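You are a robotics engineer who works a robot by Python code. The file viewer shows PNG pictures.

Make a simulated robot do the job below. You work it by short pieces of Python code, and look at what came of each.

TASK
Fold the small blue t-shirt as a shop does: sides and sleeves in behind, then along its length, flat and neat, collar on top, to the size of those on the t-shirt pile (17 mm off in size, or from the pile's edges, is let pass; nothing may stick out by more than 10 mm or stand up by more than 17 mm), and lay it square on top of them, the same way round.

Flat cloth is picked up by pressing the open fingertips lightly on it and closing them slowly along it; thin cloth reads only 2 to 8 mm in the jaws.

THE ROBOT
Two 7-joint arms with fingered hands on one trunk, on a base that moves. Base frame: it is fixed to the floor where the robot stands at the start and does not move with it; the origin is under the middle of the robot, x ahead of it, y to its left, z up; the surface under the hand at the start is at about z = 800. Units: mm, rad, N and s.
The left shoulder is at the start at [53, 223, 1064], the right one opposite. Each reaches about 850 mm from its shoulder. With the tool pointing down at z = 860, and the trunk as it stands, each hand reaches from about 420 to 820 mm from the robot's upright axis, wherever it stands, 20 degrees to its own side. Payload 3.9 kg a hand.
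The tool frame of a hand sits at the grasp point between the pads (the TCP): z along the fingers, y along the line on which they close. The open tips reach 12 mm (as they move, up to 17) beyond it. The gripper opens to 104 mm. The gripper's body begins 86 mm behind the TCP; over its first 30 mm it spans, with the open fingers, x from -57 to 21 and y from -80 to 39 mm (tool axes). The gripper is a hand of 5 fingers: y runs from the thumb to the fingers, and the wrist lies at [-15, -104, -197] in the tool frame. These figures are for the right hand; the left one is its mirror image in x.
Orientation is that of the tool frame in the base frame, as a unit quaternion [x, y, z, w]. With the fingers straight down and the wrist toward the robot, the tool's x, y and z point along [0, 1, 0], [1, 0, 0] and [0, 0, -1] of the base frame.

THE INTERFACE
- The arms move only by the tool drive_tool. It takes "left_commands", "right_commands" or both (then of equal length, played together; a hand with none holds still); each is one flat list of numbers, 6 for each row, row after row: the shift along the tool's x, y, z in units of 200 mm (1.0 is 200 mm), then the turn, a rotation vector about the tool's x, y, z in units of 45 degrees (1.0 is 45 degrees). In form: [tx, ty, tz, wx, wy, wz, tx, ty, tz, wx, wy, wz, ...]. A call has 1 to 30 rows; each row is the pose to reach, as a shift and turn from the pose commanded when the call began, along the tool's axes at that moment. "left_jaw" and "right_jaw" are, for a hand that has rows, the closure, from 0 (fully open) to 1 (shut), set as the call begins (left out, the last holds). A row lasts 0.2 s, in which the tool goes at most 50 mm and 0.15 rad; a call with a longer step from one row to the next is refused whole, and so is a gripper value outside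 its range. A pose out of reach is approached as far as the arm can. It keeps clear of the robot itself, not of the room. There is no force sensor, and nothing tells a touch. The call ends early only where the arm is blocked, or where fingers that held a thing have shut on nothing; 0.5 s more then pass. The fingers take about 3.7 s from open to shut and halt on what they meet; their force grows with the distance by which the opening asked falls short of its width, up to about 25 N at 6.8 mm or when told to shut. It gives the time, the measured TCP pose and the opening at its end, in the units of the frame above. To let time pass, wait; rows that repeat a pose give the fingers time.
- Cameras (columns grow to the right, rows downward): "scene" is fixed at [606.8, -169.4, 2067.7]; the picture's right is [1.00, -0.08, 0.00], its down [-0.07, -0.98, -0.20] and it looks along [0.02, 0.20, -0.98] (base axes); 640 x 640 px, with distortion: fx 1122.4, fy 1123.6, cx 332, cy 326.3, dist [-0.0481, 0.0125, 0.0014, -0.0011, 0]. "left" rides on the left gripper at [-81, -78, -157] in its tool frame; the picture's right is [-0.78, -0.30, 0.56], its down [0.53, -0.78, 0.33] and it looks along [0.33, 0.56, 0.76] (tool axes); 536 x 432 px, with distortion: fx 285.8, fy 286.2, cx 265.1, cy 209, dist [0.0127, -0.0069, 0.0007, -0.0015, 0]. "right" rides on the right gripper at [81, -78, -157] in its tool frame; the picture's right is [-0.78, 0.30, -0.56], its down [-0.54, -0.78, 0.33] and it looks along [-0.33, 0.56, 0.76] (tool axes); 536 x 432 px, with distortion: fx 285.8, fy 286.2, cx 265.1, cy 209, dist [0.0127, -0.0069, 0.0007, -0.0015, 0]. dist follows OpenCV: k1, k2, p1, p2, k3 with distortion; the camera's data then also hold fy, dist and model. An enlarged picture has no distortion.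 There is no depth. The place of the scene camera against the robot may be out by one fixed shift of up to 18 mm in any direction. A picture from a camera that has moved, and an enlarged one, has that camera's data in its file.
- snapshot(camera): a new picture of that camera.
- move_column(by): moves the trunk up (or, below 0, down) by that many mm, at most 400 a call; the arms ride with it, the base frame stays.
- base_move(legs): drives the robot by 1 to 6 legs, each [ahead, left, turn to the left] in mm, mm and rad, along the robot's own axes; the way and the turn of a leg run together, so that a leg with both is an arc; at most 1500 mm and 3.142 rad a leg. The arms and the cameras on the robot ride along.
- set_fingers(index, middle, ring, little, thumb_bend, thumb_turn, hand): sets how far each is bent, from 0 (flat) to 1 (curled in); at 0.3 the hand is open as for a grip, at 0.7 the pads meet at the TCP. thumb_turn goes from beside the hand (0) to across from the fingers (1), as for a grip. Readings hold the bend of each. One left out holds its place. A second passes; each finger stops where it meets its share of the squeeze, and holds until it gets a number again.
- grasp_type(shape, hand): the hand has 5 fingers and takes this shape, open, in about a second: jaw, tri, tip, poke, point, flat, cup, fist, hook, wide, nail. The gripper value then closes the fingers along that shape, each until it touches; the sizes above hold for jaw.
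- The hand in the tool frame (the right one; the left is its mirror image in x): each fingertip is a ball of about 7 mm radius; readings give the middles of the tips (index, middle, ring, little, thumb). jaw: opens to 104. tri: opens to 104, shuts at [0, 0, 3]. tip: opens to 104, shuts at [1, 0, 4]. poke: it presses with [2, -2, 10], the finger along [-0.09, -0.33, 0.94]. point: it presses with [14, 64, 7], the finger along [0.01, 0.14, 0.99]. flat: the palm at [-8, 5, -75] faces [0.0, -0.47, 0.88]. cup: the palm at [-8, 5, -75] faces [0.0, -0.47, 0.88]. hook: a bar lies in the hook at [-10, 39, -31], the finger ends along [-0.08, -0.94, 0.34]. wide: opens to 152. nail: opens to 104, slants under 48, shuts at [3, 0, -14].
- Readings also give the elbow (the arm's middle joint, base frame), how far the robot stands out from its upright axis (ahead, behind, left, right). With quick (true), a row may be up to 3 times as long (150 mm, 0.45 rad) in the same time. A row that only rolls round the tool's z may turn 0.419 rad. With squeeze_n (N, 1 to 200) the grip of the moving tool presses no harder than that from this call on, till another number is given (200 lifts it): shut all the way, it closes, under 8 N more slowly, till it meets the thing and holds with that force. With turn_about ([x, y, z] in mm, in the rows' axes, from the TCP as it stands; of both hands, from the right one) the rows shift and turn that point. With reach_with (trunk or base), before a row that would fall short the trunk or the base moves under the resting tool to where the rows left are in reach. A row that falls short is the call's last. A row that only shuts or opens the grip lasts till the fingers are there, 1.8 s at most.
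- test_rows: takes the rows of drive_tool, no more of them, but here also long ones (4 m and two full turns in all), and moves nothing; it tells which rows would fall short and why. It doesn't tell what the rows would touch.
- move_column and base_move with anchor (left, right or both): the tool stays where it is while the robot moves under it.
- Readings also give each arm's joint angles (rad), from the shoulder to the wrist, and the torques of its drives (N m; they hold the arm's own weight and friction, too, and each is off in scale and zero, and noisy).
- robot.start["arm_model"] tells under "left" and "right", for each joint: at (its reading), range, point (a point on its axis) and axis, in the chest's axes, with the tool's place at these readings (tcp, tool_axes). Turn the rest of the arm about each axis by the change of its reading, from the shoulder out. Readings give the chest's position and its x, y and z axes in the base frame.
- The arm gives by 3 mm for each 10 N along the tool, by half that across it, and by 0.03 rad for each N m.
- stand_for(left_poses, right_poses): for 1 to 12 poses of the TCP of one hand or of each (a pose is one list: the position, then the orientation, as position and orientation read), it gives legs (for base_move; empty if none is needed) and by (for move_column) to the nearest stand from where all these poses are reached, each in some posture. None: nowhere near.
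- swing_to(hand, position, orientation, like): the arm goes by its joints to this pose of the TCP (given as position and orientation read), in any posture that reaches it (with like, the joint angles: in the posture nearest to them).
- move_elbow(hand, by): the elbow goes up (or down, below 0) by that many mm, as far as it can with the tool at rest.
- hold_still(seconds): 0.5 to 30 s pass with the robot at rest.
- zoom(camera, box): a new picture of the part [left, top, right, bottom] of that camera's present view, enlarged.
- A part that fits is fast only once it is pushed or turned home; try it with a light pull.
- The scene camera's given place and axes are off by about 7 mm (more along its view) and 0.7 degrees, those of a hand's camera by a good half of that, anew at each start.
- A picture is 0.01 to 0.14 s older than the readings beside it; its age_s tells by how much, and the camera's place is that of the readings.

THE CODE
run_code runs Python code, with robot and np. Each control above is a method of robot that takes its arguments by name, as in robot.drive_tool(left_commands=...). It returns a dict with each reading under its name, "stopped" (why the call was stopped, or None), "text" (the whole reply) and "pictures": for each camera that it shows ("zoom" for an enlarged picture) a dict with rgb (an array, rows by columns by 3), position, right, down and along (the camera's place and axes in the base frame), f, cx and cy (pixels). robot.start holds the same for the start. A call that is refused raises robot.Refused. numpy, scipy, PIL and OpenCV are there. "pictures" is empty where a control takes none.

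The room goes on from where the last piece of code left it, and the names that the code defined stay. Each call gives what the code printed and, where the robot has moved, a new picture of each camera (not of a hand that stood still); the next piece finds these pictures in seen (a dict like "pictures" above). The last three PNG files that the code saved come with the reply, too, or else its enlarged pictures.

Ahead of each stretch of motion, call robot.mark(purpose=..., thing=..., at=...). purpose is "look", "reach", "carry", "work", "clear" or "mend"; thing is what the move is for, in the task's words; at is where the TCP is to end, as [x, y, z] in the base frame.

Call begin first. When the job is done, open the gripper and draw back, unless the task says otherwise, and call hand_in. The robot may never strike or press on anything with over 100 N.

Request:
begin()

```text
The code runs in /workdir/runs/start0.
t: 0.0
left_position: [571.8, 178.5, 1119.4]
left_orientation: [0.706, 0.708, -0.001, 0.0]
left_grip_width: 103.7
left_shape: jaw
left_bend: [0.3, 0.3, 0.3, 0.3, 0.3, 0.97]
left_fingertips: [[-5.6, 58.3, 3.5], [11.1, 58.5, 4.4], [28.1, 59.4, -0.3], [43.3, 57.1, -19.8], [0.0, -58.8, 2.0]]
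left_joint angles: [2.066, 0.637, -1.257, 1.515, 1.323, -1.686, 0.829]
left_joint torques: [17.67, -1.76, 5.05, -1.15, -0.74, 0.5, 0.1]
left_elbow: [309.0, 403.0, 1163.0]
right_position: [407.1, -293.9, 1101.4]
right_orientation: [0.707, 0.707, 0.0, 0.0]
right_grip_width: 103.7
right_shape: jaw
right_bend: [0.3, 0.3, 0.3, 0.3, 0.3, 0.97]
right_fingertips: [[5.9, 57.7, 3.4], [-10.9, 58.9, 3.9], [-28.5, 59.1, 0.2], [-43.9, 56.5, -18.2], [0.0, -59.1, 1.8]]
right_joint angles: [2.306, 1.218, -1.365, 2.086, -1.517, 1.709, -2.274]
right_joint torques: [7.43, -4.85, 5.63, -2.0, -0.58, -0.58, 0.13]
right_elbow: [160.0, -524.0, 1140.0]
trunk travel left (down, up): [-187.0, 204.0]
robot x, y, heading: [2.0, 0.5, -0.001]
stands out: [650.0, 420.0, 480.0, 600.0]
chest position: [14.9, -0.7, 1069.4]
chest axes: [[0.9886, 0.0001, -0.1508], [0.0, 1.0, 0.0007], [0.1508, -0.0007, 0.9886]]
at 0 s; pictures: scene, right, left
```

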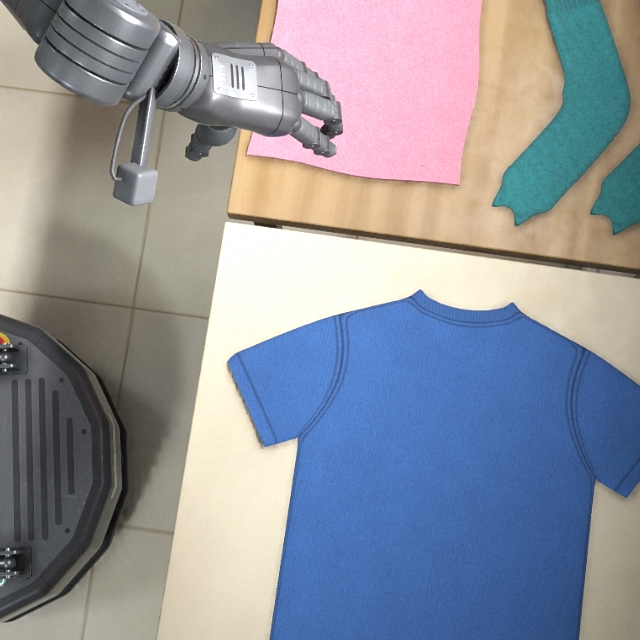

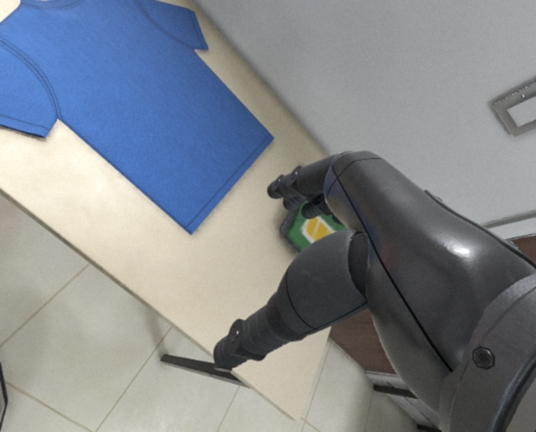

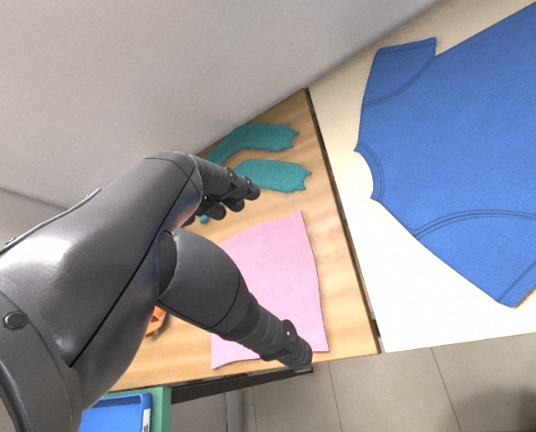

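```python
import numpy as np, cv2
from PIL import Image
s=robot.start
for k,v in s.items():
    if k not in('pictures','text'): print(k,v)
for c,p in s['pictures'].items():
    print(c,{k:v for k,v in p.items() if k!='rgb'})
z=robot.zoom(camera='right',box=[240,140,400,300])
print({k:v for k,v in z['pictures']['zoom'].items() if k!='rgb'}, z['pictures']['zoom']['rgb'].shape)
```

```text
stopped None
t 0.0
left_position [571.8, 178.5, 1119.4]
left_orientation [0.706, 0.708, -0.001, 0.0]
left_grip_width 103.7
left_shape jaw
left_bend [0.3, 0.3, 0.3, 0.3, 0.3, 0.97]
left_fingertips [[-5.6, 58.3, 3.5], [11.1, 58.5, 4.4], [28.1, 59.4, -0.3], [43.3, 57.1, -19.8], [0.0, -58.8, 2.0]]
left_joint angles [2.066, 0.637, -1.257, 1.515, 1.323, -1.686, 0.829]
left_joint torques [17.67, -1.76, 5.05, -1.15, -0.74, 0.5, 0.1]
left_elbow [309.0, 403.0, 1163.0]
right_position [407.1, -293.9, 1101.4]
right_orientation [0.707, 0.707, 0.0, 0.0]
right_grip_width 103.7
right_shape jaw
right_bend [0.3, 0.3, 0.3, 0.3, 0.3, 0.97]
right_fingertips [[5.9, 57.7, 3.4], [-10.9, 58.9, 3.9], [-28.5, 59.1, 0.2], [-43.9, 56.5, -18.2], [0.0, -59.1, 1.8]]
right_joint angles [2.306, 1.218, -1.365, 2.086, -1.517, 1.709, -2.274]
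right_joint torques [7.43, -4.85, 5.63, -2.0, -0.58, -0.58, 0.13]
right_elbow [160.0, -524.0, 1140.0]
trunk travel left (down, up) [-187.0, 204.0]
robot x, y, heading [2.0, 0.5, -0.001]
stands out [650.0, 420.0, 480.0, 600.0]
chest position [14.9, -0.7, 1069.4]
chest axes [[0.9886, 0.0001, -0.1508], [0.0, 1.0, 0.0007], [0.1508, -0.0007, 0.9886]]
arm_model {'left': {'at': [2.06595, 0.63722, -1.25664, 1.51547, 1.32244, -1.68529, 0.82903], 'range': [[-1.15192, 2.96706], [-0.40143, 2.56563], [-2.56563, 2.56563], [0.03491, 2.51327], [-2.86234, 2.86234], [-2.00713, 2.00713], [-3.00197, 3.00197]], 'point': [[38.3, 154.3, 0.3], [38.3, 223.8, 0.3], [107.8, 282.3, 37.9], [276.8, 403.5, 136.5], [328.2, 345.5, 197.9], [408.1, 195.4, 313.5], [447.4, 195.4, 275.1]], 'axis': [[-0.0001, -1.0, 0.0007], [-0.4766, 0.0006, 0.8791], [-0.7067, -0.5951, -0.3826], [0.6148, -0.249, -0.7483], [-0.3886, 0.7301, -0.5621], [-0.5141, -0.6781, -0.5253], [-0.7153, 0.001, 0.6988]], 'slides': [False, False, False, False, False, False, False], 'tcp': [541.1, 180.1, 134.3], 'tool_axes': [[-0.0016, 1.0, -0.0031], [0.9886, 0.0021, 0.1507], [0.1507, -0.0028, -0.9886]]}, 'right': {'at': [2.30575, 1.21876, -1.36555, 2.08584, -1.51687, 1.70903, -2.27347], 'range': [[-1.15192, 2.96706], [-0.40143, 2.56563], [-2.56563, 2.56563], [0.03491, 2.51327], [-2.86234, 2.86234], [-2.00713, 2.00713], [-3.00197, 3.00197]], 'point': [[38.3, -152.8, 0.5], [38.3, -222.3, 0.6], [63.4, -314.6, 23.4], [132.8, -523.0, 92.0], [176.2, -462.8, 157.2], [247.7, -307.3, 271.2], [287.1, -307.3, 232.8]], 'axis': [[-0.0001, -1.0, 0.0007], [0.6717, -0.0006, -0.7409], [0.2554, -0.9385, 0.2322], [-0.7993, -0.0698, 0.5969], [0.3476, 0.7565, 0.554], [-0.5325, 0.6456, -0.5474], [0.7165, -0.0005, -0.6976]], 'slides': [False, False, False, False, False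, False, False], 'tcp': [381.0, -292.4, 92.1], 'tool_axes': [[-0.0003, 1.0, -0.0011], [0.9883, 0.0005, 0.1524], [0.1524, -0.001, -0.9883]]}}
scene {'position': array([ 606.8, -169.4, 2067.7]), 'right': array([ 0.9971, -0.0765,  0.    ]), 'down': array([-0.075 , -0.9775, -0.1974]), 'along': array([ 0.0151,  0.1968, -0.9803]), 'f': 1122.4, 'cx': 332.0, 'cy': 326.3, 'fy': 1123.6, 'dist': array([-0.0481,  0.0125,  0.0014, -0.0011,  0.    ]), 'model': 'radial', 'age_s': 0.122}
right {'position': array([ 328.8, -213.6, 1258.1]), 'right': array([ 0.296 , -0.7764,  0.5564]), 'down': array([-0.7762, -0.5349, -0.3336]), 'along': array([ 0.5567, -0.3332, -0.761 ]), 'f': 285.8, 'cx': 265.1, 'cy': 209.0, 'fy': 286.2, 'dist': array([ 0.0127, -0.0069,  0.0007, -0.0015,  0.    ]), 'model': 'radial', 'age_s': 0.125}
left {'position': array([ 494.4,   97. , 1276.1]), 'right': array([-0.2949, -0.7773, -0.5557]), 'down': array([-0.7783,  0.5328, -0.3322]), 'along': array([ 0.5544,  0.3345, -0.7621]), 'f': 285.8, 'cx': 265.1, 'cy': 209.0, 'fy': 286.2, 'dist': array([ 0.0127, -0.0069,  0.0007, -0.0015,  0.    ]), 'model': 'radial', 'age_s': 0.117}
{'position': array([ 328.8, -213.6, 1258.1]), 'right': array([ 0.296 , -0.7764,  0.5564]), 'down': array([-0.7762, -0.5349, -0.3336]), 'along': array([ 0.5567, -0.3332, -0.761 ]), 'f': 777.1, 'cx': 118.7, 'cy': 187.2, 'age_s': 0.125} (434, 536, 3)
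at 0 s; pictures: 002_zoom.png
```

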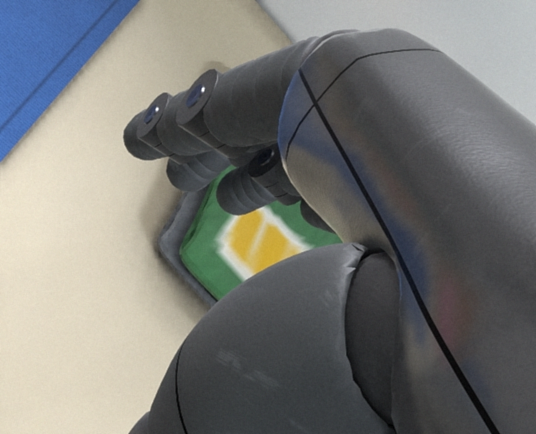

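```python
from scipy.spatial.transform import Rotation as Rot
def camR(p):
    R=np.array([p['right'],p['down'],p['along']],float)
    u,s_,vt=np.linalg.svd(R); return u@vt
def K(p): return np.array([[p['f'],0,p['cx']],[0,p.get('fy',p['f']),p['cy']],[0,0,1.]])
def D(p): return np.array(p.get('dist',np.zeros(5)),float)
def proj(p,P):
    P=np.asarray(P,float).reshape(-1,3)
    c=(P-np.array(p['position']))@camR(p).T
    x=c[:,0]/c[:,2];y=c[:,1]/c[:,2];k1,k2,p1,p2,k3=D(p)
    r2=x*x+y*y;f=1+k1*r2+k2*r2*r2+k3*r2**3
    xd=x*f+2*p1*x*y+p2*(r2+2*x*x);yd=y*f+p1*(r2+2*y*y)+2*p2*x*y
    uv=np.stack([p['f']*xd+p['cx'],p.get('fy',p['f'])*yd+p['cy']],1)
    uv[(c[:,2]<=1)|(r2>3)]=-1e4
    return uv
def ray(p,uv):
    uv=np.asarray(uv,float).reshape(-1,1,2)
    n=cv2.undistortPoints(uv,K(p),D(p)).reshape(-1,2)
    d=np.c_[n,np.ones(len(n))]@camR(p)
    return d/np.linalg.norm(d,axis=1,keepdims=True)
def onz(p,uv,z):
    d=ray(p,uv);o=np.array(p['position'],float)
    return o+d*((z-o[2])/d[:,2])[:,None]
def tri(obs):
    A=np.zeros((3,3));b=np.zeros(3)
    for p,uv in obs:
        d=ray(p,uv)[0];M=np.eye(3)-np.outer(d,d);A+=M;b+=M@np.array(p['position'])
    X=np.linalg.solve(A,b)
    return X,[np.round(proj(p,X)[0]-uv,1) for p,uv in obs]
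def ortho(p,z,xr,yr,sc=1.0,grid=50,name=None):
    # picture: right=+x, down=-y
    xs=np.arange(xr[0],xr[1],1/sc);ys=np.arange(yr[1],yr[0],-1/sc)
    X,Y=np.meshgrid(xs,ys);uv=proj(p,np.c_[X.ravel(),Y.ravel(),np.full(X.size,z)]).astype(np.float32)
    im=cv2.remap(np.ascontiguousarray(p['rgb']),uv[:,0].reshape(X.shape),uv[:,1].reshape(X.shape),cv2.INTER_CUBIC)
    if grid:
        ov=im.copy()
        for x in range(int(np.ceil(xr[0]/grid))*grid,int(xr[1]),grid):
            u=int(round((x-xr[0])*sc));cv2.line(ov,(u,0),(u,im.shape[0]),(255,0,0),1)
        for y in range(int(np.ceil(yr[0]/grid))*grid,int(yr[1]),grid):
            v=int(round((yr[1]-y)*sc));cv2.line(ov,(0,v),(im.shape[1],v),(255,0,0),1)
        im=cv2.addWeighted(im,0.75,ov,0.25,0)
        for x in range(int(np.ceil(xr[0]/grid))*grid,int(xr[1]),grid):
            cv2.putText(im,str(x),(int((x-xr[0])*sc)+2,12),0,0.38,(255,0,0),1)
        for y in range(int(np.ceil(yr[0]/grid))*grid,int(yr[1]),grid):
            cv2.putText(im,str(y),(2,int((yr[1]-y)*sc)-2),0,0.38,(255,0,0),1)
    if name: Image.fromarray(im).save(name)
    return im
P0=s['pictures']
for c in P0: ortho(P0[c],800,(350,1150),(-1000,200),0.8,name=f'o_{c}.png')
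# triangulate some features
print('collar near',tri([(P0['scene'],(420,290)),(P0['left'],(371,198))]))
print('collar far',tri([(P0['scene'],(513,302)),(P0['left'],(354,151))]))
print('sleeve near top',tri([(P0['scene'],(228,362)),(P0['left'],(512,307))]))
print('sleeve far bot',tri([(P0['scene'],(626,497)),(P0['left'],(436,38)),(P0['right'],(208,50))]))
print('sleeve near bot',tri([(P0['scene'],(264,445)),(P0['right'],(46,137))]))
print('armpit',tri([(P0['scene'],(298,437)),(P0['right'],(58,118))]))
print('table corner',tri([(P0['scene'],(225,222)),(P0['left'],(385,352))]))
```

```text
collar near (array([728.32659239, 113.53938289, 810.70228902]), [array([-1.4,  3.6]), array([-2.8,  0.1])])
collar far (array([835.22874161,  92.72883444, 803.01643927]), [array([-1.3,  3.8]), array([-2.5,  0.4])])
sleeve near top (array([506.47496421,  46.76806898, 832.62349531]), [array([-0.5,  0.2]), array([-0.6, -0.4])])
sleeve far bot (array([ 937.6119322 , -136.39418932,  806.91393589]), [array([-0.9,  1.4]), array([-1.2, -0.2]), array([-0.2,  0.1])])
sleeve near bot (array([541.80131665, -49.94328463, 808.89508678]), [array([1.9, 3.4]), array([-3.9, -1.1])])
armpit (array([579.68361862, -42.41326675, 806.94486556]), [array([1.3, 2.3]), array([-2.4, -0.8])])
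table corner (array([512.38098979, 201.39925612, 847.81503137]), [array([-1.4,  2.9]), array([-3. , -0.6])])
at 0 s; pictures: o_scene.png, o_right.png, o_left.png
```

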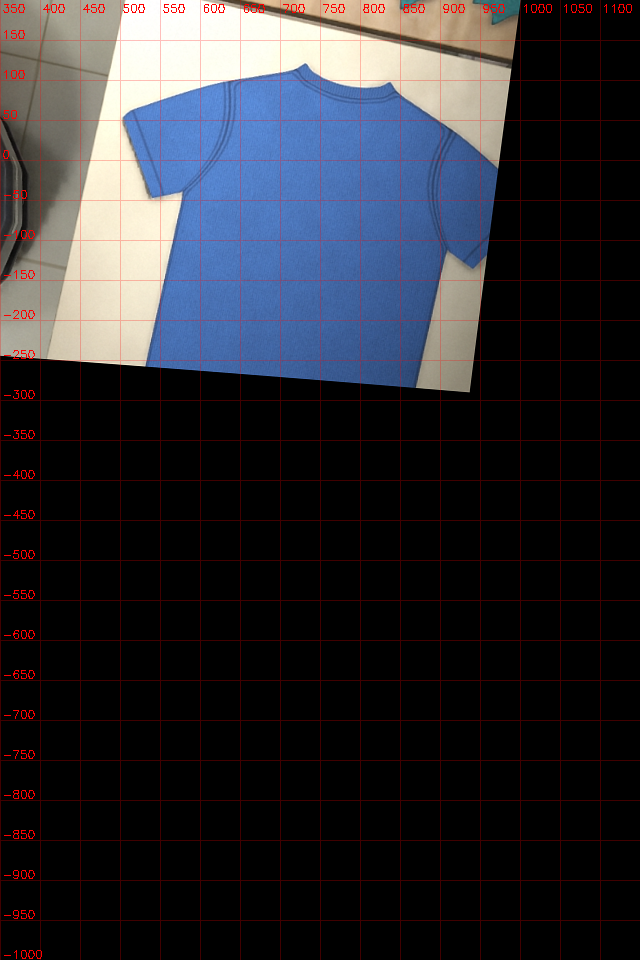

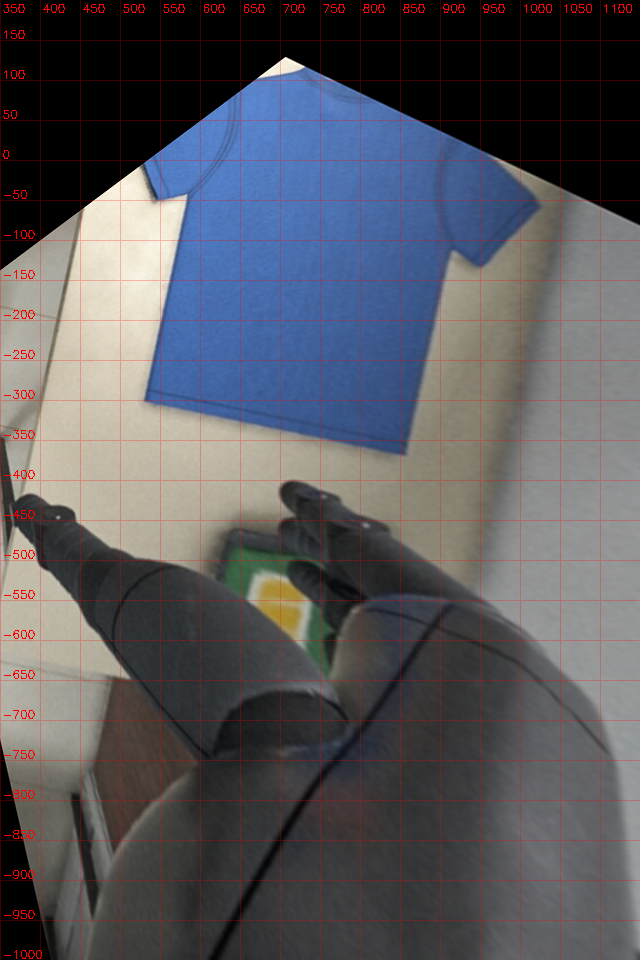

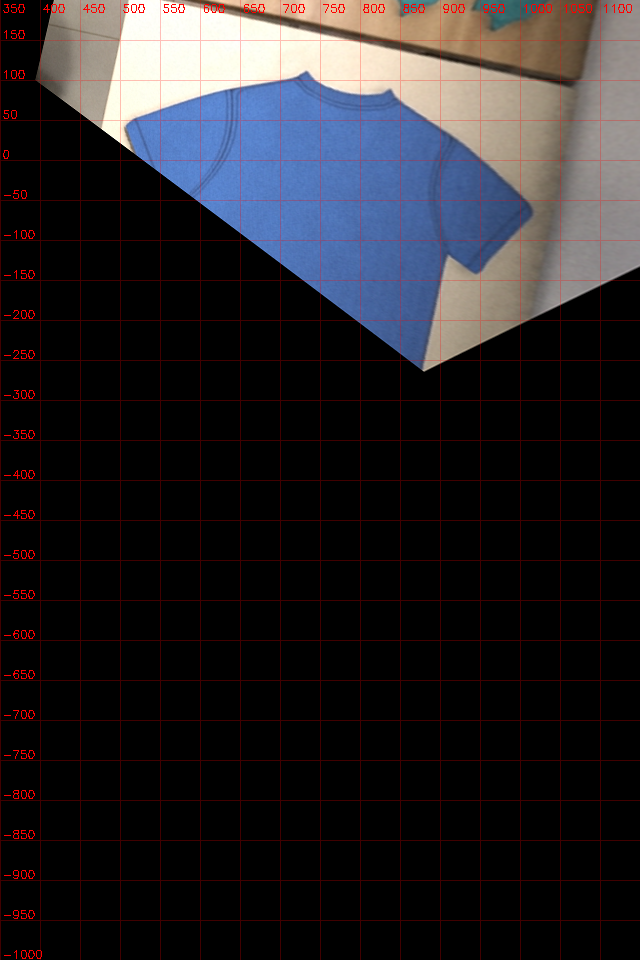

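```python
z1=robot.zoom(camera='scene',box=[390,240,550,400])['pictures']['zoom']
z2=robot.zoom(camera='scene',box=[200,310,360,470])['pictures']['zoom']
z3=robot.zoom(camera='right',box=[150,110,290,250])['pictures']['zoom']
print(onz(P0['scene'],[(126,450),(0,316),(0,620)],200), onz(P0['scene'],[(126,450)],100))
```

```text
[[ 278.05792834   22.87295837  200.        ]
 [  72.20771734  266.986184    200.        ]
 [  61.97165394 -236.77368595  200.        ]] [[260.45648958  33.16759661 100.        ]]
at 0 s; pictures: 003_zoom.png, 004_zoom.png, 005_zoom.png
```

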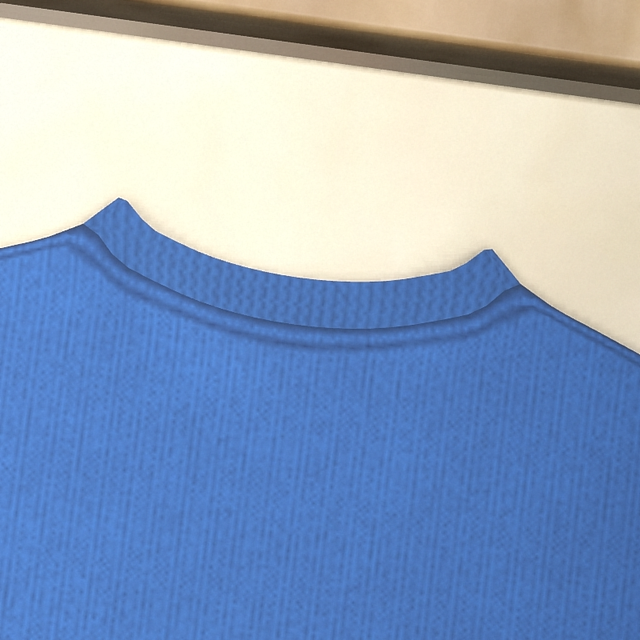

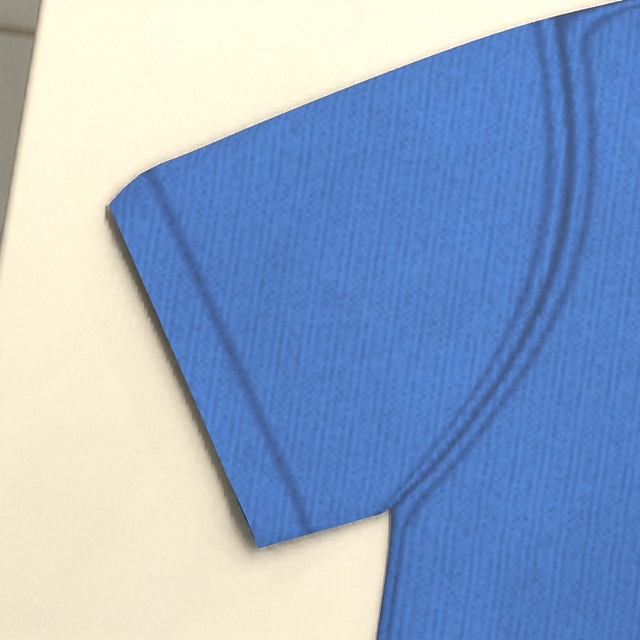

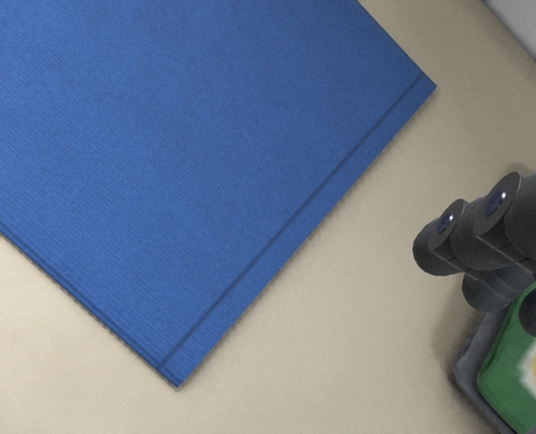

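```python
TH=np.radians(-11.4)
RT=Rot.from_euler('z',TH).as_matrix()   # table frame (u,v,z) -> base
def B(p): return np.asarray(p,float)@RT.T
def T(p): return np.asarray(p,float)@RT
R0=np.array([[0,1,0],[1,0,0],[0,0,-1.]]).T
def ori(yaw=0,pitch=0,roll=0):
    # table-frame orientation: yaw about up; pitch>0 swings the fingertips toward tool +y; roll about tool y
    return RT@Rot.from_euler('z',yaw,degrees=True).as_matrix()@R0@Rot.from_euler('x',-pitch,degrees=True).as_matrix()@Rot.from_euler('y',roll,degrees=True).as_matrix()
def quat(R): return Rot.from_matrix(R).as_quat()
def pose7(p,R): return [float(a) for a in p]+[float(a) for a in quat(R)]
AM=s['arm_model']
def fk(h,q):
    m=AM[h];R=np.eye(3);t=np.zeros(3);pts=[];axs=[]
    for i in range(7):
        a=np.array(m['axis'][i]);a/=np.linalg.norm(a);p=np.array(m['point'][i])
        pts.append(R@p+t);axs.append(R@a)
        Ri=Rot.from_rotvec(a*(q[i]-m['at'][i])).as_matrix()
        t=t+R@(p-Ri@p);R=R@Ri
    return R@np.array(m['tcp'])+t,R@np.array(m['tool_axes']).T,np.array(pts),np.array(axs)
from scipy.optimize import least_squares
def ik(h,p,R,chest,q0=None,w=2.0):
    cp,cR=chest; pl=cR.T@(p-cp);Rl=cR.T@R
    rg=np.array(AM[h]['range']);lo=rg[:,0]+0.03;hi=rg[:,1]-0.03
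    q0=np.clip(np.array(AM[h]['at'] if q0 is None else q0),lo+1e-3,hi-1e-3)
    def f(q):
        a,b,_,_=fk(h,q)
        return np.r_[a-pl,300*Rot.from_matrix(b@Rl.T).as_rotvec(),w*0.1*(q-q0)]
    r=least_squares(f,q0,bounds=(lo,hi),max_nfev=60)
    e=f(r.x);_,_,pts,_=fk(h,r.x)
    return r.x,np.linalg.norm(e[:6]),np.min(np.minimum(r.x-rg[:,0],rg[:,1]-r.x)),pts@cR.T+cp
def chest_at(u,v,dz=0,yaw=0):
    Rz=Rot.from_euler('z',TH+np.radians(yaw)).as_matrix()
    return B([u,v,0])+Rz@np.array([12.9,-1,1069.4+dz]), Rz@np.array(s['chest axes']).T
for ub in (60,120,160,200):
  for dz in (0,):
    print('axis u',ub,'dz',dz)
    for h,p in (('left',(495,140,812)),('left',(650,140,970)),('left',(815,140,820)),('left',(1000,135,812)),('right',(585,-175,812)),('right',(905,-175,812))):
        q,e,m,pts=ik(h,B(p),ori(),chest_at(ub,0,dz))
        print('  ',h,p,'err %.1f margin %.2f'%(e,m),np.round(q,2),'elbow',np.round(T(pts[3])))
print(robot.stand_for(left_poses=[pose7(B(p),ori()) for p in [(495,140,812),(650,140,970),(815,140,820),(1000,135,812)]],right_poses=[pose7(B(p),ori()) for p in [(585,-175,812),(905,-175,812)]]))
```

```text
axis u 60 dz 0
   left (495, 140, 812) err 0.0 margin 0.21 [ 1.48  0.84 -1.52  2.31  0.72 -1.52  1.47] elbow [ 338.  453. 1009.]
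   left (650, 140, 970) err 0.0 margin 0.53 [ 1.81  0.63 -1.37  1.67  1.12 -1.48  1.02] elbow [ 385.  401. 1093.]
   left (815, 140, 820) err 0.0 margin 0.62 [ 1.6   0.22 -1.45  0.7   1.09 -0.98  0.58] elbow [ 433.  276. 1028.]
   left (1000, 135, 812) err 137.7 margin 0.09 [ 1.6  -0.03 -1.35  0.13  1.15 -0.64  0.27] elbow [ 436.  192. 1029.]
   right (585, -175, 812) err 0.0 margin 0.52 [ 1.69  0.85 -1.72  2.   -2.29  1.21 -1.82] elbow [ 342. -456. 1055.]
   right (905, -175, 812) err 52.5 margin 0.04 [ 1.63  0.01 -1.69  0.13 -1.58  0.74 -2.97] elbow [ 437. -207. 1033.]
axis u 120 dz 0
   left (495, 140, 812) err 5.4 margin 0.03 [ 1.27  0.84 -1.35  2.48  0.65 -1.72  1.49] elbow [383. 453. 966.]
   left (650, 140, 970) err 0.0 margin 0.45 [ 1.82  0.72 -1.35  1.92  1.14 -1.56  1.16] elbow [ 428.  424. 1093.]
   left (815, 140, 820) err 0.0 margin 0.84 [ 1.58  0.44 -1.47  1.18  0.97 -1.1   0.86] elbow [ 473.  344. 1024.]
   left (1000, 135, 812) err 85.3 margin 0.09 [ 1.6  -0.04 -1.32  0.13  1.14 -0.72  0.25] elbow [ 496.  190. 1031.]
   right (585, -175, 812) err 0.0 margin 0.29 [ 1.67  0.93 -1.72  2.22 -2.35  1.31 -1.71] elbow [ 383. -474. 1051.]
   right (905, -175, 812) err 1.4 margin 0.03 [ 1.64  0.01 -1.66  0.14 -1.59  0.84 -2.97] elbow [ 497. -208. 1036.]
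axis u 160 dz 0
   left (495, 140, 812) err 37.3 margin 0.03 [ 0.94  0.67 -1.02  2.48  0.54 -1.96  1.28] elbow [407. 413. 883.]
   left (650, 140, 970) err 0.0 margin 0.39 [ 1.83  0.77 -1.34  2.07  1.16 -1.61  1.25] elbow [ 458.  436. 1095.]
   left (815, 140, 820) err 0.0 margin 0.84 [ 1.57  0.53 -1.48  1.41  0.92 -1.17  0.98] elbow [ 500.  373. 1022.]
   left (1000, 135, 812) err 50.9 margin 0.09 [ 1.61 -0.05 -1.33  0.13  1.16 -0.77  0.25] elbow [ 536.  188. 1033.]
   right (585, -175, 812) err 0.0 margin 0.15 [ 1.62  0.97 -1.68  2.36 -2.4   1.39 -1.65] elbow [ 410. -483. 1042.]
   right (905, -175, 812) err 0.0 margin 0.49 [ 1.66  0.34 -1.64  0.83 -1.92  0.91 -2.51] elbow [ 526. -313. 1042.]
axis u 200 dz 0
   left (495, 140, 812) err 67.6 margin 0.03 [ 1.12  0.64 -1.25  2.48  0.64 -1.98  1.49] elbow [480. 404. 915.]
   left (650, 140, 970) err 0.0 margin 0.30 [ 1.84  0.8  -1.33  2.21  1.2  -1.67  1.34] elbow [ 490.  445. 1098.]
   left (815, 140, 820) err 0.0 margin 0.78 [ 1.55  0.62 -1.48  1.6   0.88 -1.23  1.08] elbow [ 526.  396. 1020.]
   left (1000, 135, 812) err 16.9 margin 0.09 [ 1.62 -0.05 -1.43  0.13  1.26 -0.83  0.24] elbow [ 576.  186. 1035.]
   right (585, -175, 812) err 3.6 margin 0.03 [ 1.92  0.95 -2.04  2.48 -2.41  1.33 -1.43] elbow [ 455. -478. 1096.]
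   right (905, -175, 812) err 0.0 margin 0.69 [ 1.66  0.48 -1.65  1.13 -2.03  0.96 -2.32] elbow [ 550. -357. 1045.]
{'stopped': None, 'text': 'legs: None\nby: None', 'legs': None, 'by': None, 'pictures': {}}
at 0 s; pictures: scene
```

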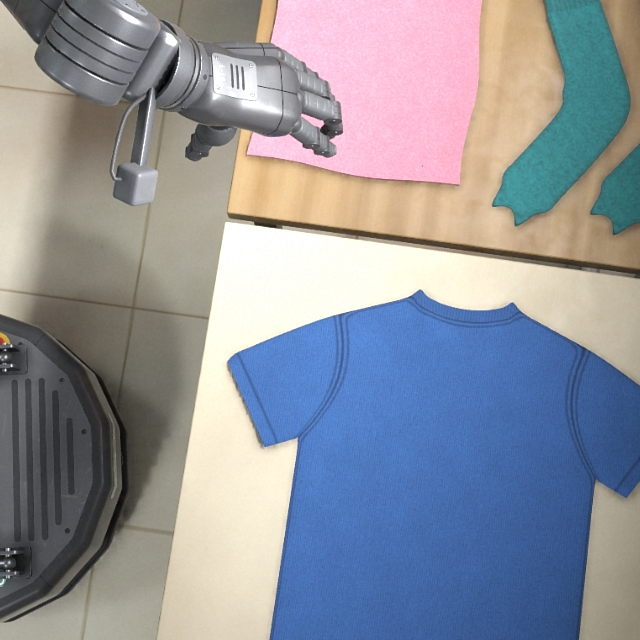

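```python
from scipy.spatial.transform import Slerp
cmd={}
def sync(r,hands=('left','right')):
    for h in hands: cmd[h]=(np.array(r[h+'_position'],float),Rot.from_quat(r[h+'_orientation']).as_matrix())
def rows_for(h,poses):
    p0,Rr=cmd[h];out=[]
    for p,R in poses:
        out+=list(Rr.T@(p-p0)/200)+list(Rot.from_matrix(Rr.T@R).as_rotvec()/(np.pi/4))
    return [float(a) for a in out]
last={}
def show(r):
    last['r']=r
    print('t',r.get('t'),'stopped',r['stopped'])
    for h in('left','right'):
        if h+'_position' in r:
            Rm=Rot.from_quat(r[h+'_orientation']).as_matrix()
            print(' ',h,'T',np.round(T(r[h+'_position']),1),'off cmd',np.round(T(np.array(r[h+'_position'])-cmd[h][0]),1),'rot off',np.round(np.degrees(Rot.from_matrix(cmd[h][1].T@Rm).as_rotvec()),1),'w',r[h+'_grip_width'],'q',r.get(h+'_joint angles'))
def drive(left=None,right=None,lj=None,rj=None,**kw):
    a={}
    if left is not None: a['left_commands']=rows_for('left',left)
    if right is not None: a['right_commands']=rows_for('right',right)
    if lj is not None: a['left_jaw']=float(lj)
    if rj is not None: a['right_jaw']=float(rj)
    r=robot.drive_tool(**a,**kw)
    if left is not None: cmd['left']=left[-1]
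    if right is not None: cmd['right']=right[-1]
    show(r)
    if r['stopped']: print(r['text'])
    return r
def test(left=None,right=None):
    a={}
    if left is not None: a['left_commands']=rows_for('left',left)
    if right is not None: a['right_commands']=rows_for('right',right)
    print(robot.test_rows(**a)['text'])
def ease(n,a=0.25):
    t=np.linspace(0,1,401);v=np.minimum(1,np.minimum(t,1-t)/a+0.15);c=np.cumsum(v);c=(c-c[0])/(c[-1]-c[0])
    return np.interp(np.arange(1,n+1)/n,t,c)
def curve(h,ctrl,R1=None,n=10,rot_end=1.0):
    # Bezier from the commanded pose through table-frame control points, even speed with eased ends
    p0,Ra=cmd[h];R1=Ra if R1 is None else R1
    C=np.array([p0]+[B(c) for c in ctrl]);t=np.linspace(0,1,200)
    from math import comb
    m=len(C)-1;Pp=sum(comb(m,i)*(t**i*(1-t)**(m-i))[:,None]*C[i] for i in range(m+1))
    L=np.r_[0,np.cumsum(np.linalg.norm(np.diff(Pp,axis=0),axis=1))]+1e-9*np.arange(200)
    sl=Slerp([0,1],Rot.from_matrix([Ra,R1]))
    return [(np.array([np.interp(e*L[-1],L,Pp[:,k]) for k in range(3)]),sl(min(1,e/rot_end)).as_matrix()) for e in ease(n)]
def base_to(u,v,yaw=0,r=None,**kw):
    x,y,hd=(r or last['r'])['robot x, y, heading'];g=B([u,v,0]);dth=TH+np.radians(yaw)-hd
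    d=Rot.from_euler('z',-hd).as_matrix()@(g-np.array([x,y,0]))
    if abs(dth)>1e-3:   # leg is an arc: undo the chord's turn
        d=Rot.from_euler('z',-dth/2).as_matrix()@d*(dth/2)/np.sin(dth/2)
    r=robot.base_move(legs=[[float(d[0]),float(d[1]),float(dth)]],**kw);sync(r);show(r)
    x,y,hd=r['robot x, y, heading'];print('base T',np.round(T([x,y,0]),1),np.degrees(hd-TH),r['stands out']);return r
def orthoT(p,z,ur,vr,sc=1.0,grid=50,name=None):
    q=dict(p)
    for k in('position','right','down','along'): q[k]=T(p[k])
    return ortho(q,z,ur,vr,sc,grid,name)
sync(s);last['r']=s
robot.mark(purpose='reach',thing='small blue t-shirt',at=[float(a) for a in B([455,-294,1101])])
r=base_to(50,0)
```

```text
t 1.9 stopped None
  left T [ 619.3  176.3 1119.6] off cmd [0. 0. 0.] rot off [0. 0. 0.] w 103.7 q [2.066, 0.637, -1.257, 1.515, 1.323, -1.686, 0.829]
  right T [ 453.7 -296.  1101.6] off cmd [0. 0. 0.] rot off [0. 0. 0.] w 103.7 q [2.306, 1.218, -1.365, 2.086, -1.515, 1.709, -2.274]
base T [46.2  1.4  0. ] -0.05915590261646505 [650.0, 420.0, 480.0, 600.0]
at 2 s; pictures: scene, right, left
```

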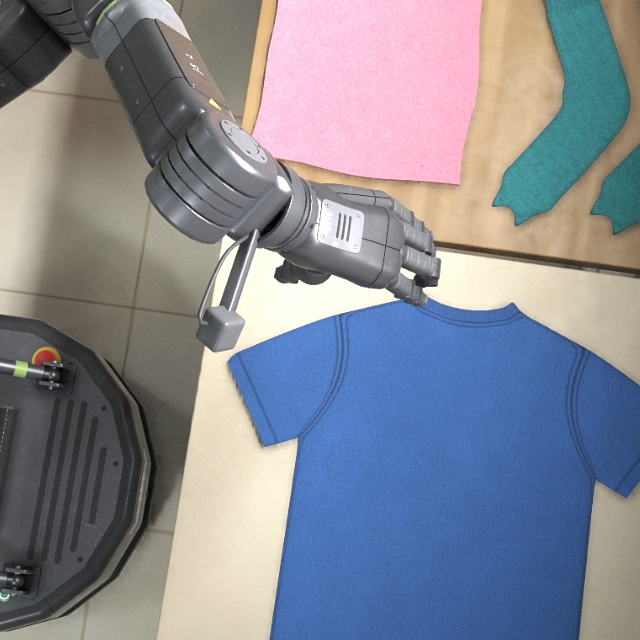

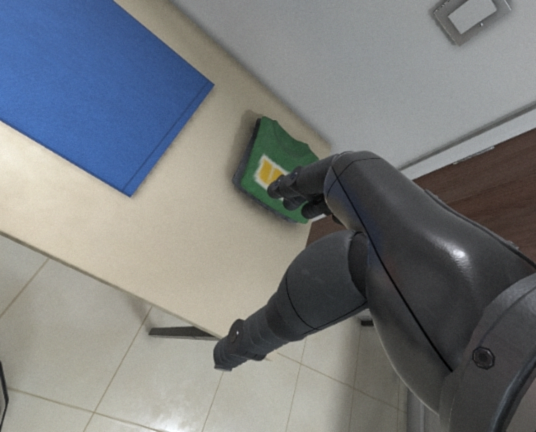

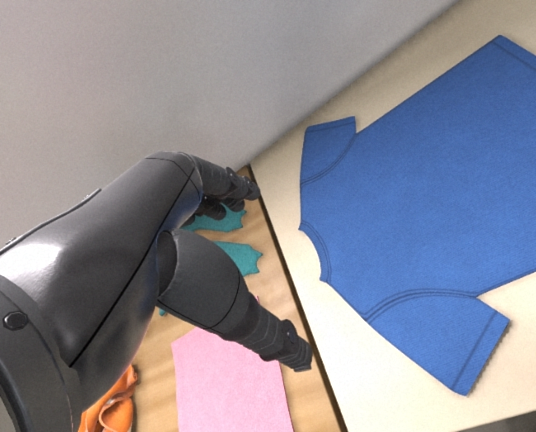

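```python
P1=dict(seen)
zp1=robot.zoom(camera='right',box=[220,105,350,235])['pictures']['zoom']
Image.fromarray(zp1['rgb']).save('a.png')
orthoT(zp1,830,(580,980),(-600,-230),2,name='b.png')
orthoT(P1['left'],802,(420,1080),(-300,320),1.3,name='c.png');
```

```text
at 2 s; pictures: a.png, b.png, c.png
```

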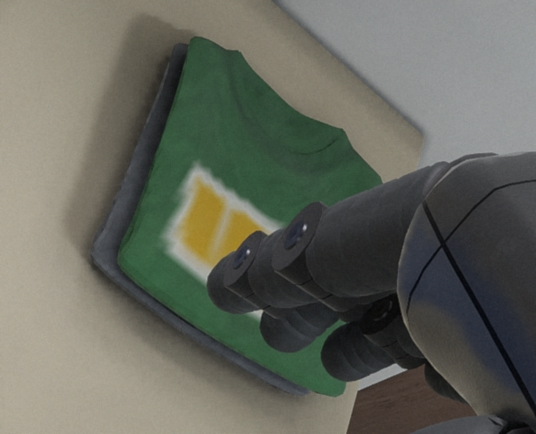

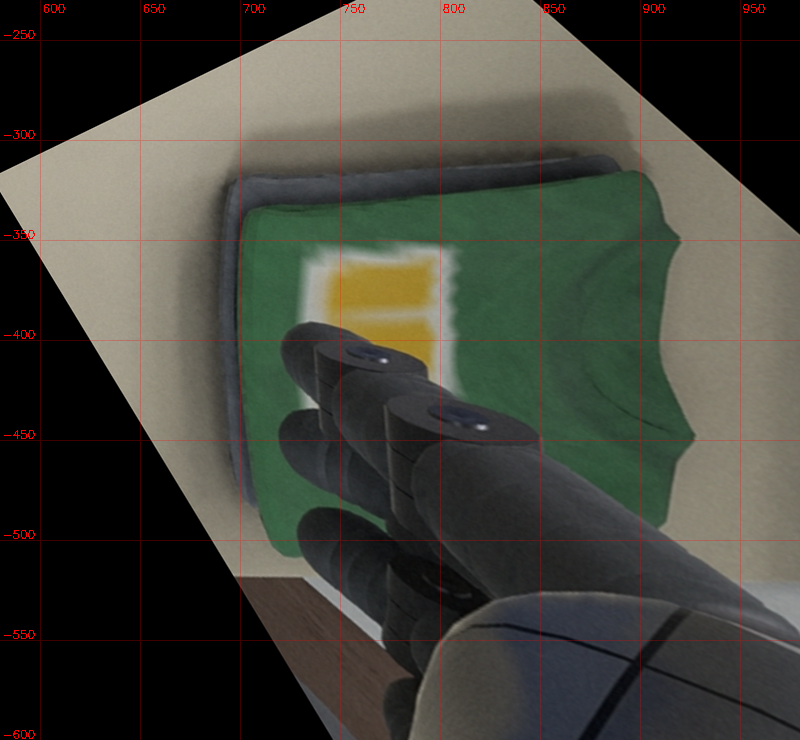

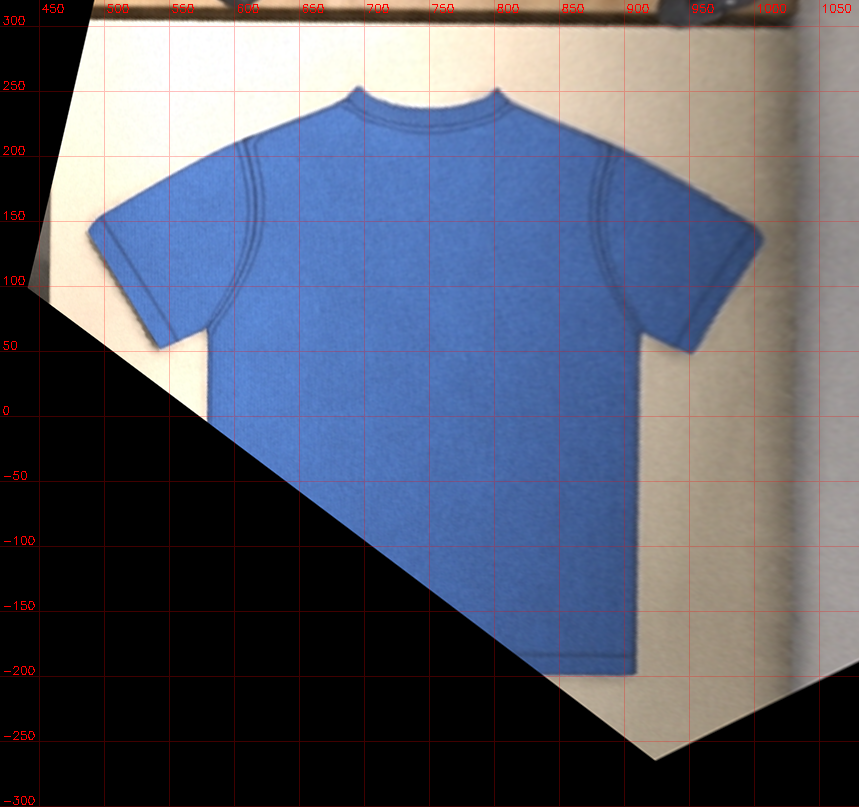

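```python
zp0=z['pictures']['zoom']
def triT(obs):
    X,e=tri(obs);return np.round(T(X),1),e
print('yellow near-left',triT([(zp0,(228,246)),(zp1,(177,239))]))
print('white near-left',triT([(zp0,(216,249)),(zp1,(163,245))]))
print('green near-left',triT([(zp0,(181,256)),(zp1,(119,263))]))
print('grey near-left',triT([(zp0,(159,247)),(zp1,(91,260))]))
zl=robot.zoom(camera='left',box=[430,0,536,85])['pictures']['zoom']
zr=robot.zoom(camera='right',box=[100,60,260,220])['pictures']['zoom']
zl2=robot.zoom(camera='left',box=[400,270,536,406])['pictures']['zoom']
```

```text
yellow near-left (array([ 725.8, -355.8,  850.5]), [array([ 1.1, -1.4]), array([-1.2,  2. ])])
white near-left (array([ 722. , -352. ,  843.1]), [array([ 1.2, -1.5]), array([-1.3,  2.2])])
green near-left (array([ 708. , -338.1,  824.4]), [array([ 0.6, -0.8]), array([-0.6,  1.2])])
grey near-left (array([ 715.5, -327.8,  802.7]), [array([-0. ,  0.1]), array([ 0. , -0.1])])
at 2 s; pictures: 011_zoom.png, 012_zoom.png, 013_zoom.png
```

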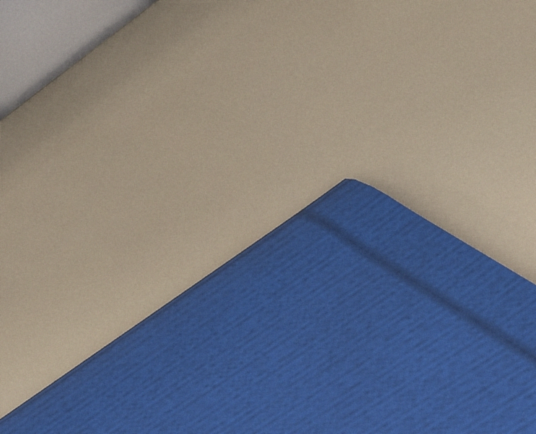

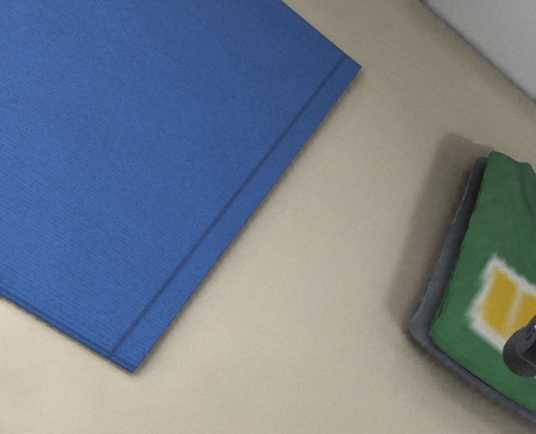

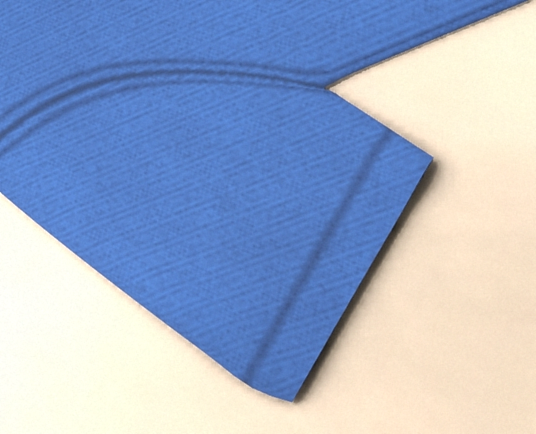

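```python
L=curve('left',[(560,150,1080),(530,138,930)],ori(),n=10)
Rr=curve('right',[(650,-410,1030)],ori(yaw=-12),n=10)
test(L,Rr)
robot.mark(purpose='look',thing='t-shirt pile',at=[float(a) for a in Rr[-1][0]])
r=drive(L,Rr,lj=0.6,rj=0.6)
print(r['left_fingertips'],r['right_fingertips'],r['left_bend'])
```

```text
every row is in reach
left fingertips at the last pose, as now bent (base frame): [[602.0, 14.0, 928.0], [607.0, 30.0, 927.0], [611.0, 47.0, 931.0], [611.0, 62.0, 950.0], [489.0, 43.0, 929.0]]
right fingertips at the last pose, as now bent (base frame): [[611.0, -547.0, 1028.0], [605.0, -563.0, 1028.0], [598.0, -579.0, 1032.0], [591.0, -592.0, 1051.0], [501.0, -506.0, 1029.0]]
t 4.9 stopped None
  left T [530.5 138.1 930.9] off cmd [0.5 0.1 0.9] rot off [ 0.2 -0.   0. ] w 41.8 q [1.765, 0.798, -1.386, 2.147, 1.086, -1.58, 1.311]
  right T [ 649.2 -410.3 1031.6] off cmd [-0.8 -0.3  1.6] rot off [ 0.2 -0.  -0.1] w 43.0 q [2.054, 1.033, -1.527, 1.415, -1.808, 1.384, -2.559]
[[-5.7, 27.6, 3.7], [10.9, 27.9, 4.3], [26.5, 28.4, -0.2], [43.0, 29.5, -12.3], [0.3, -28.5, 3.0]] [[5.7, 28.3, 3.7], [-10.7, 28.2, 3.5], [-27.0, 27.9, 0.3], [-42.7, 31.6, -11.9], [0.5, -28.4, 2.6]] [0.55, 0.54, 0.54, 0.54, 0.53, 1.0]
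at 5 s; pictures: scene, right, left
```

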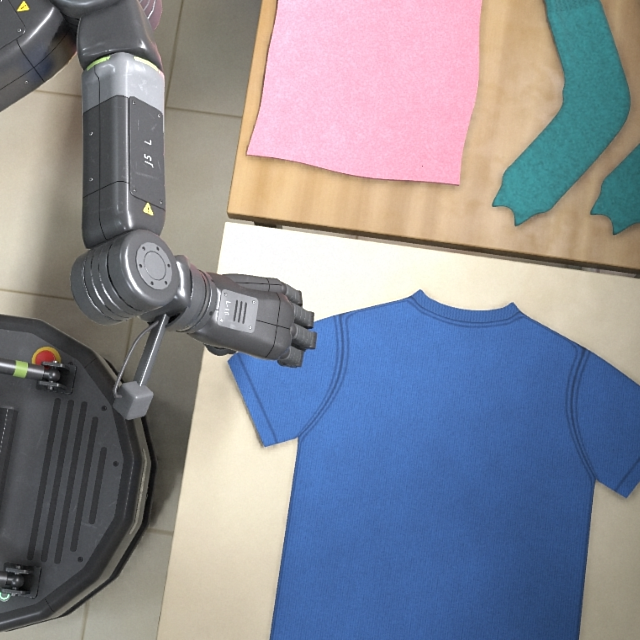

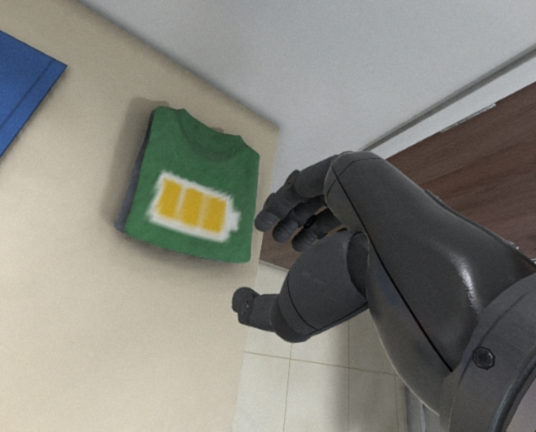

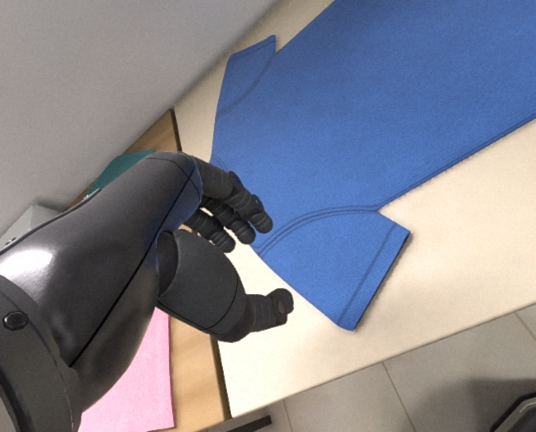

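```python
P2=dict(seen)
zp2=robot.zoom(camera='right',box=[85,90,285,280])['pictures']['zoom']
zl3=robot.zoom(camera='left',box=[230,180,430,350])['pictures']['zoom']
zr3=robot.zoom(camera='right',box=[0,20,130,150])['pictures']['zoom']
```

```text
at 5 s; pictures: 017_zoom.png, 018_zoom.png, 019_zoom.png
```

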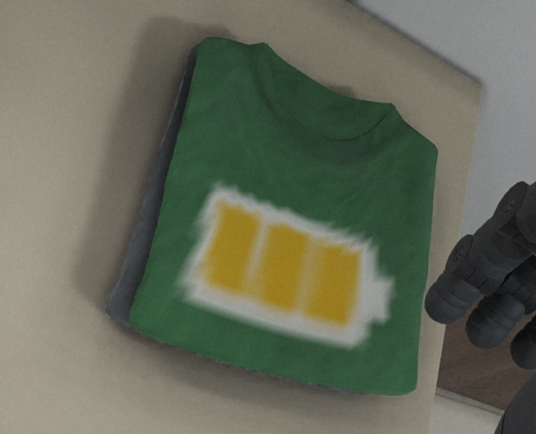

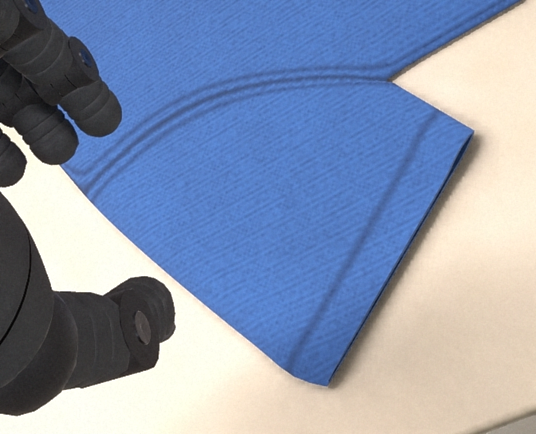

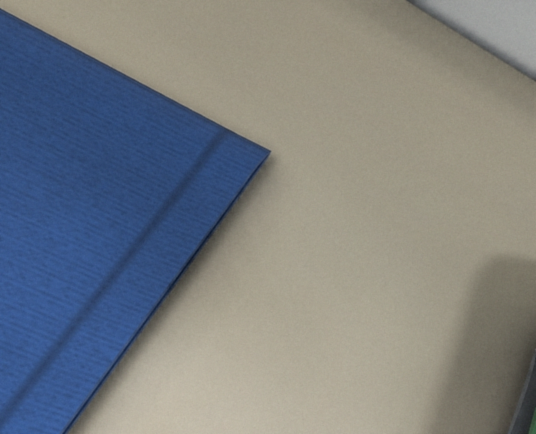

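```python
FE={
'hemfar':[('right',z3,(437,87)),('right',zr,(362,67)),('right',zr3,(271,152)),('left',zl,(346,179))],
'hemnear':[('right',z3,(178,388)),('right',zr,(133,374))],
'slv_nb':[('scene',z2,(258,547)),('left',zl2,(434,158)),('left',zl3,(474,131)),('right',P0['right'],(46,137))],
'slv_nt':[('scene',z2,(106,206)),('left',zl2,(295,402)),('left',zl3,(329,387)),('left',P0['left'],(513,307))],
'pit_n':[('scene',z2,(389,511)),('left',zl2,(329,90)),('left',zl3,(391,81)),('right',P0['right'],(58,118))],
'col_n':[('scene',z1,(121,198)),('left',P0['left'],(371,198)),('left',P1['left'],(321,280))],
'col_f':[('scene',z1,(491,249)),('left',P0['left'],(354,151)),('left',P1['left'],(299,229))],
'slv_fb':[('scene',P0['scene'],(626,497)),('left',P0['left'],(436,38)),('right',P0['right'],(208,50)),('left',P1['left'],(355,116)),('left',P2['left'],(276,35))],
'p_colL':[('right',zp1,(239,51)),('right',zp2,(266,43))],
'p_colR':[('right',zp1,(343,129)),('right',zp2,(393,103))],
'p_y1':[('right',zp0,(228,246)),('right',zp1,(177,239)),('right',zp2,(201,281))],
'p_y2':[('right',zp1,(197,177)),('right',zp2,(222,203))],
}
CAL={'left':np.zeros(6),'right':np.zeros(6),'scene':np.zeros(6)}
def fix(p,c,cal=None):
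    x=(cal or CAL)[c];R=camR(p);q=dict(p)
    Rn=Rot.from_rotvec(np.radians(x[:3])).as_matrix()@R
    q['right'],q['down'],q['along']=Rn;q['position']=np.array(p['position'])+x[3:]@R
    return q
def bundle(FE):
    names=list(FE);X0=np.array([tri([(p,uv) for c,p,uv in FE[n]])[0] for n in names])
    def f(x):
        cal={'left':x[:6],'right':x[6:12],'scene':x[12:18]};X=x[18:].reshape(-1,3);e=[]
        for n,Xi in zip(names,X):
            for c,p,uv in FE[n]:
                sg=0.7 if 'dist' in p else 1.5
                if n.startswith('p_'): sg*=2
                e+=list((proj(fix(p,c,cal),Xi)[0]-uv)/sg)
        e+=list(x[:6]/[.3,.3,.3,2.5,2.5,3])+list(x[6:12]/[.3,.3,.3,2.5,2.5,3])+list(x[12:18]/[.5,.5,.5,10,10,12])
        return np.array(e)
    o=least_squares(f,np.r_[np.zeros(18),X0.ravel()])
    CAL.update({'left':o.x[:6],'right':o.x[6:12],'scene':o.x[12:18]})
    sd=np.sqrt(np.diag(np.linalg.inv(o.jac.T@o.jac)))[18:].reshape(-1,3)
    print('rms',np.sqrt(np.mean(o.fun**2)),{k:np.round(v,2) for k,v in CAL.items()})
    out={}
    for n,Xi,d in zip(names,o.x[18:].reshape(-1,3),sd): print(n,np.round(T(Xi),1),np.round(d,1));out[n]=T(Xi)
    return out
PT=bundle(FE)
zt=np.mean([PT[k][2] for k in('p_y1','p_y2','p_colL','p_colR')])
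orthoT(fix(zp2,'right'),zt,(660,960),(-540,-280),3,grid=20,name='b.png');
```

```text
rms 0.46747586621713305 {'left': array([-0.24, -0.08,  0.  , -1.69,  1.48,  0.2 ]), 'right': array([ 0.27, -0.24,  0.05, -0.27,  1.31, -1.47]), 'scene': array([ 0.34, -0.1 ,  0.12, -0.22,  1.32, 12.2 ])}
hemfar [ 909.8 -198.8  801.7] [3.  2.  2.9]
hemnear [ 575.4 -195.3  802.4] [4.3 2.  8.1]
slv_nb [543.   52.6 806.3] [2.1 1.8 3. ]
slv_nt [487.4 142.6 804.9] [2.2 1.9 3.3]
pit_n [577.3  67.3 803.7] [2.2 1.9 2.9]
col_n [695.5 253.7 800.1] [2.9 2.5 4.1]
col_f [802.8 252.2 799.8] [3.2 2.6 3.9]
slv_fb [947.9  47.5 804.7] [3.2 2.5 2.9]
p_colL [ 919.6 -355.1  827.9] [10.8  4.7 10.9]
p_colR [ 928.7 -455.   827.2] [13.2  9.1 13.6]
p_y1 [ 733.4 -364.6  839.8] [3.6 2.6 5.6]
p_y2 [ 784.3 -360.7  839.5] [5.3 3.2 7.6]
at 5 s; pictures: b.png
```

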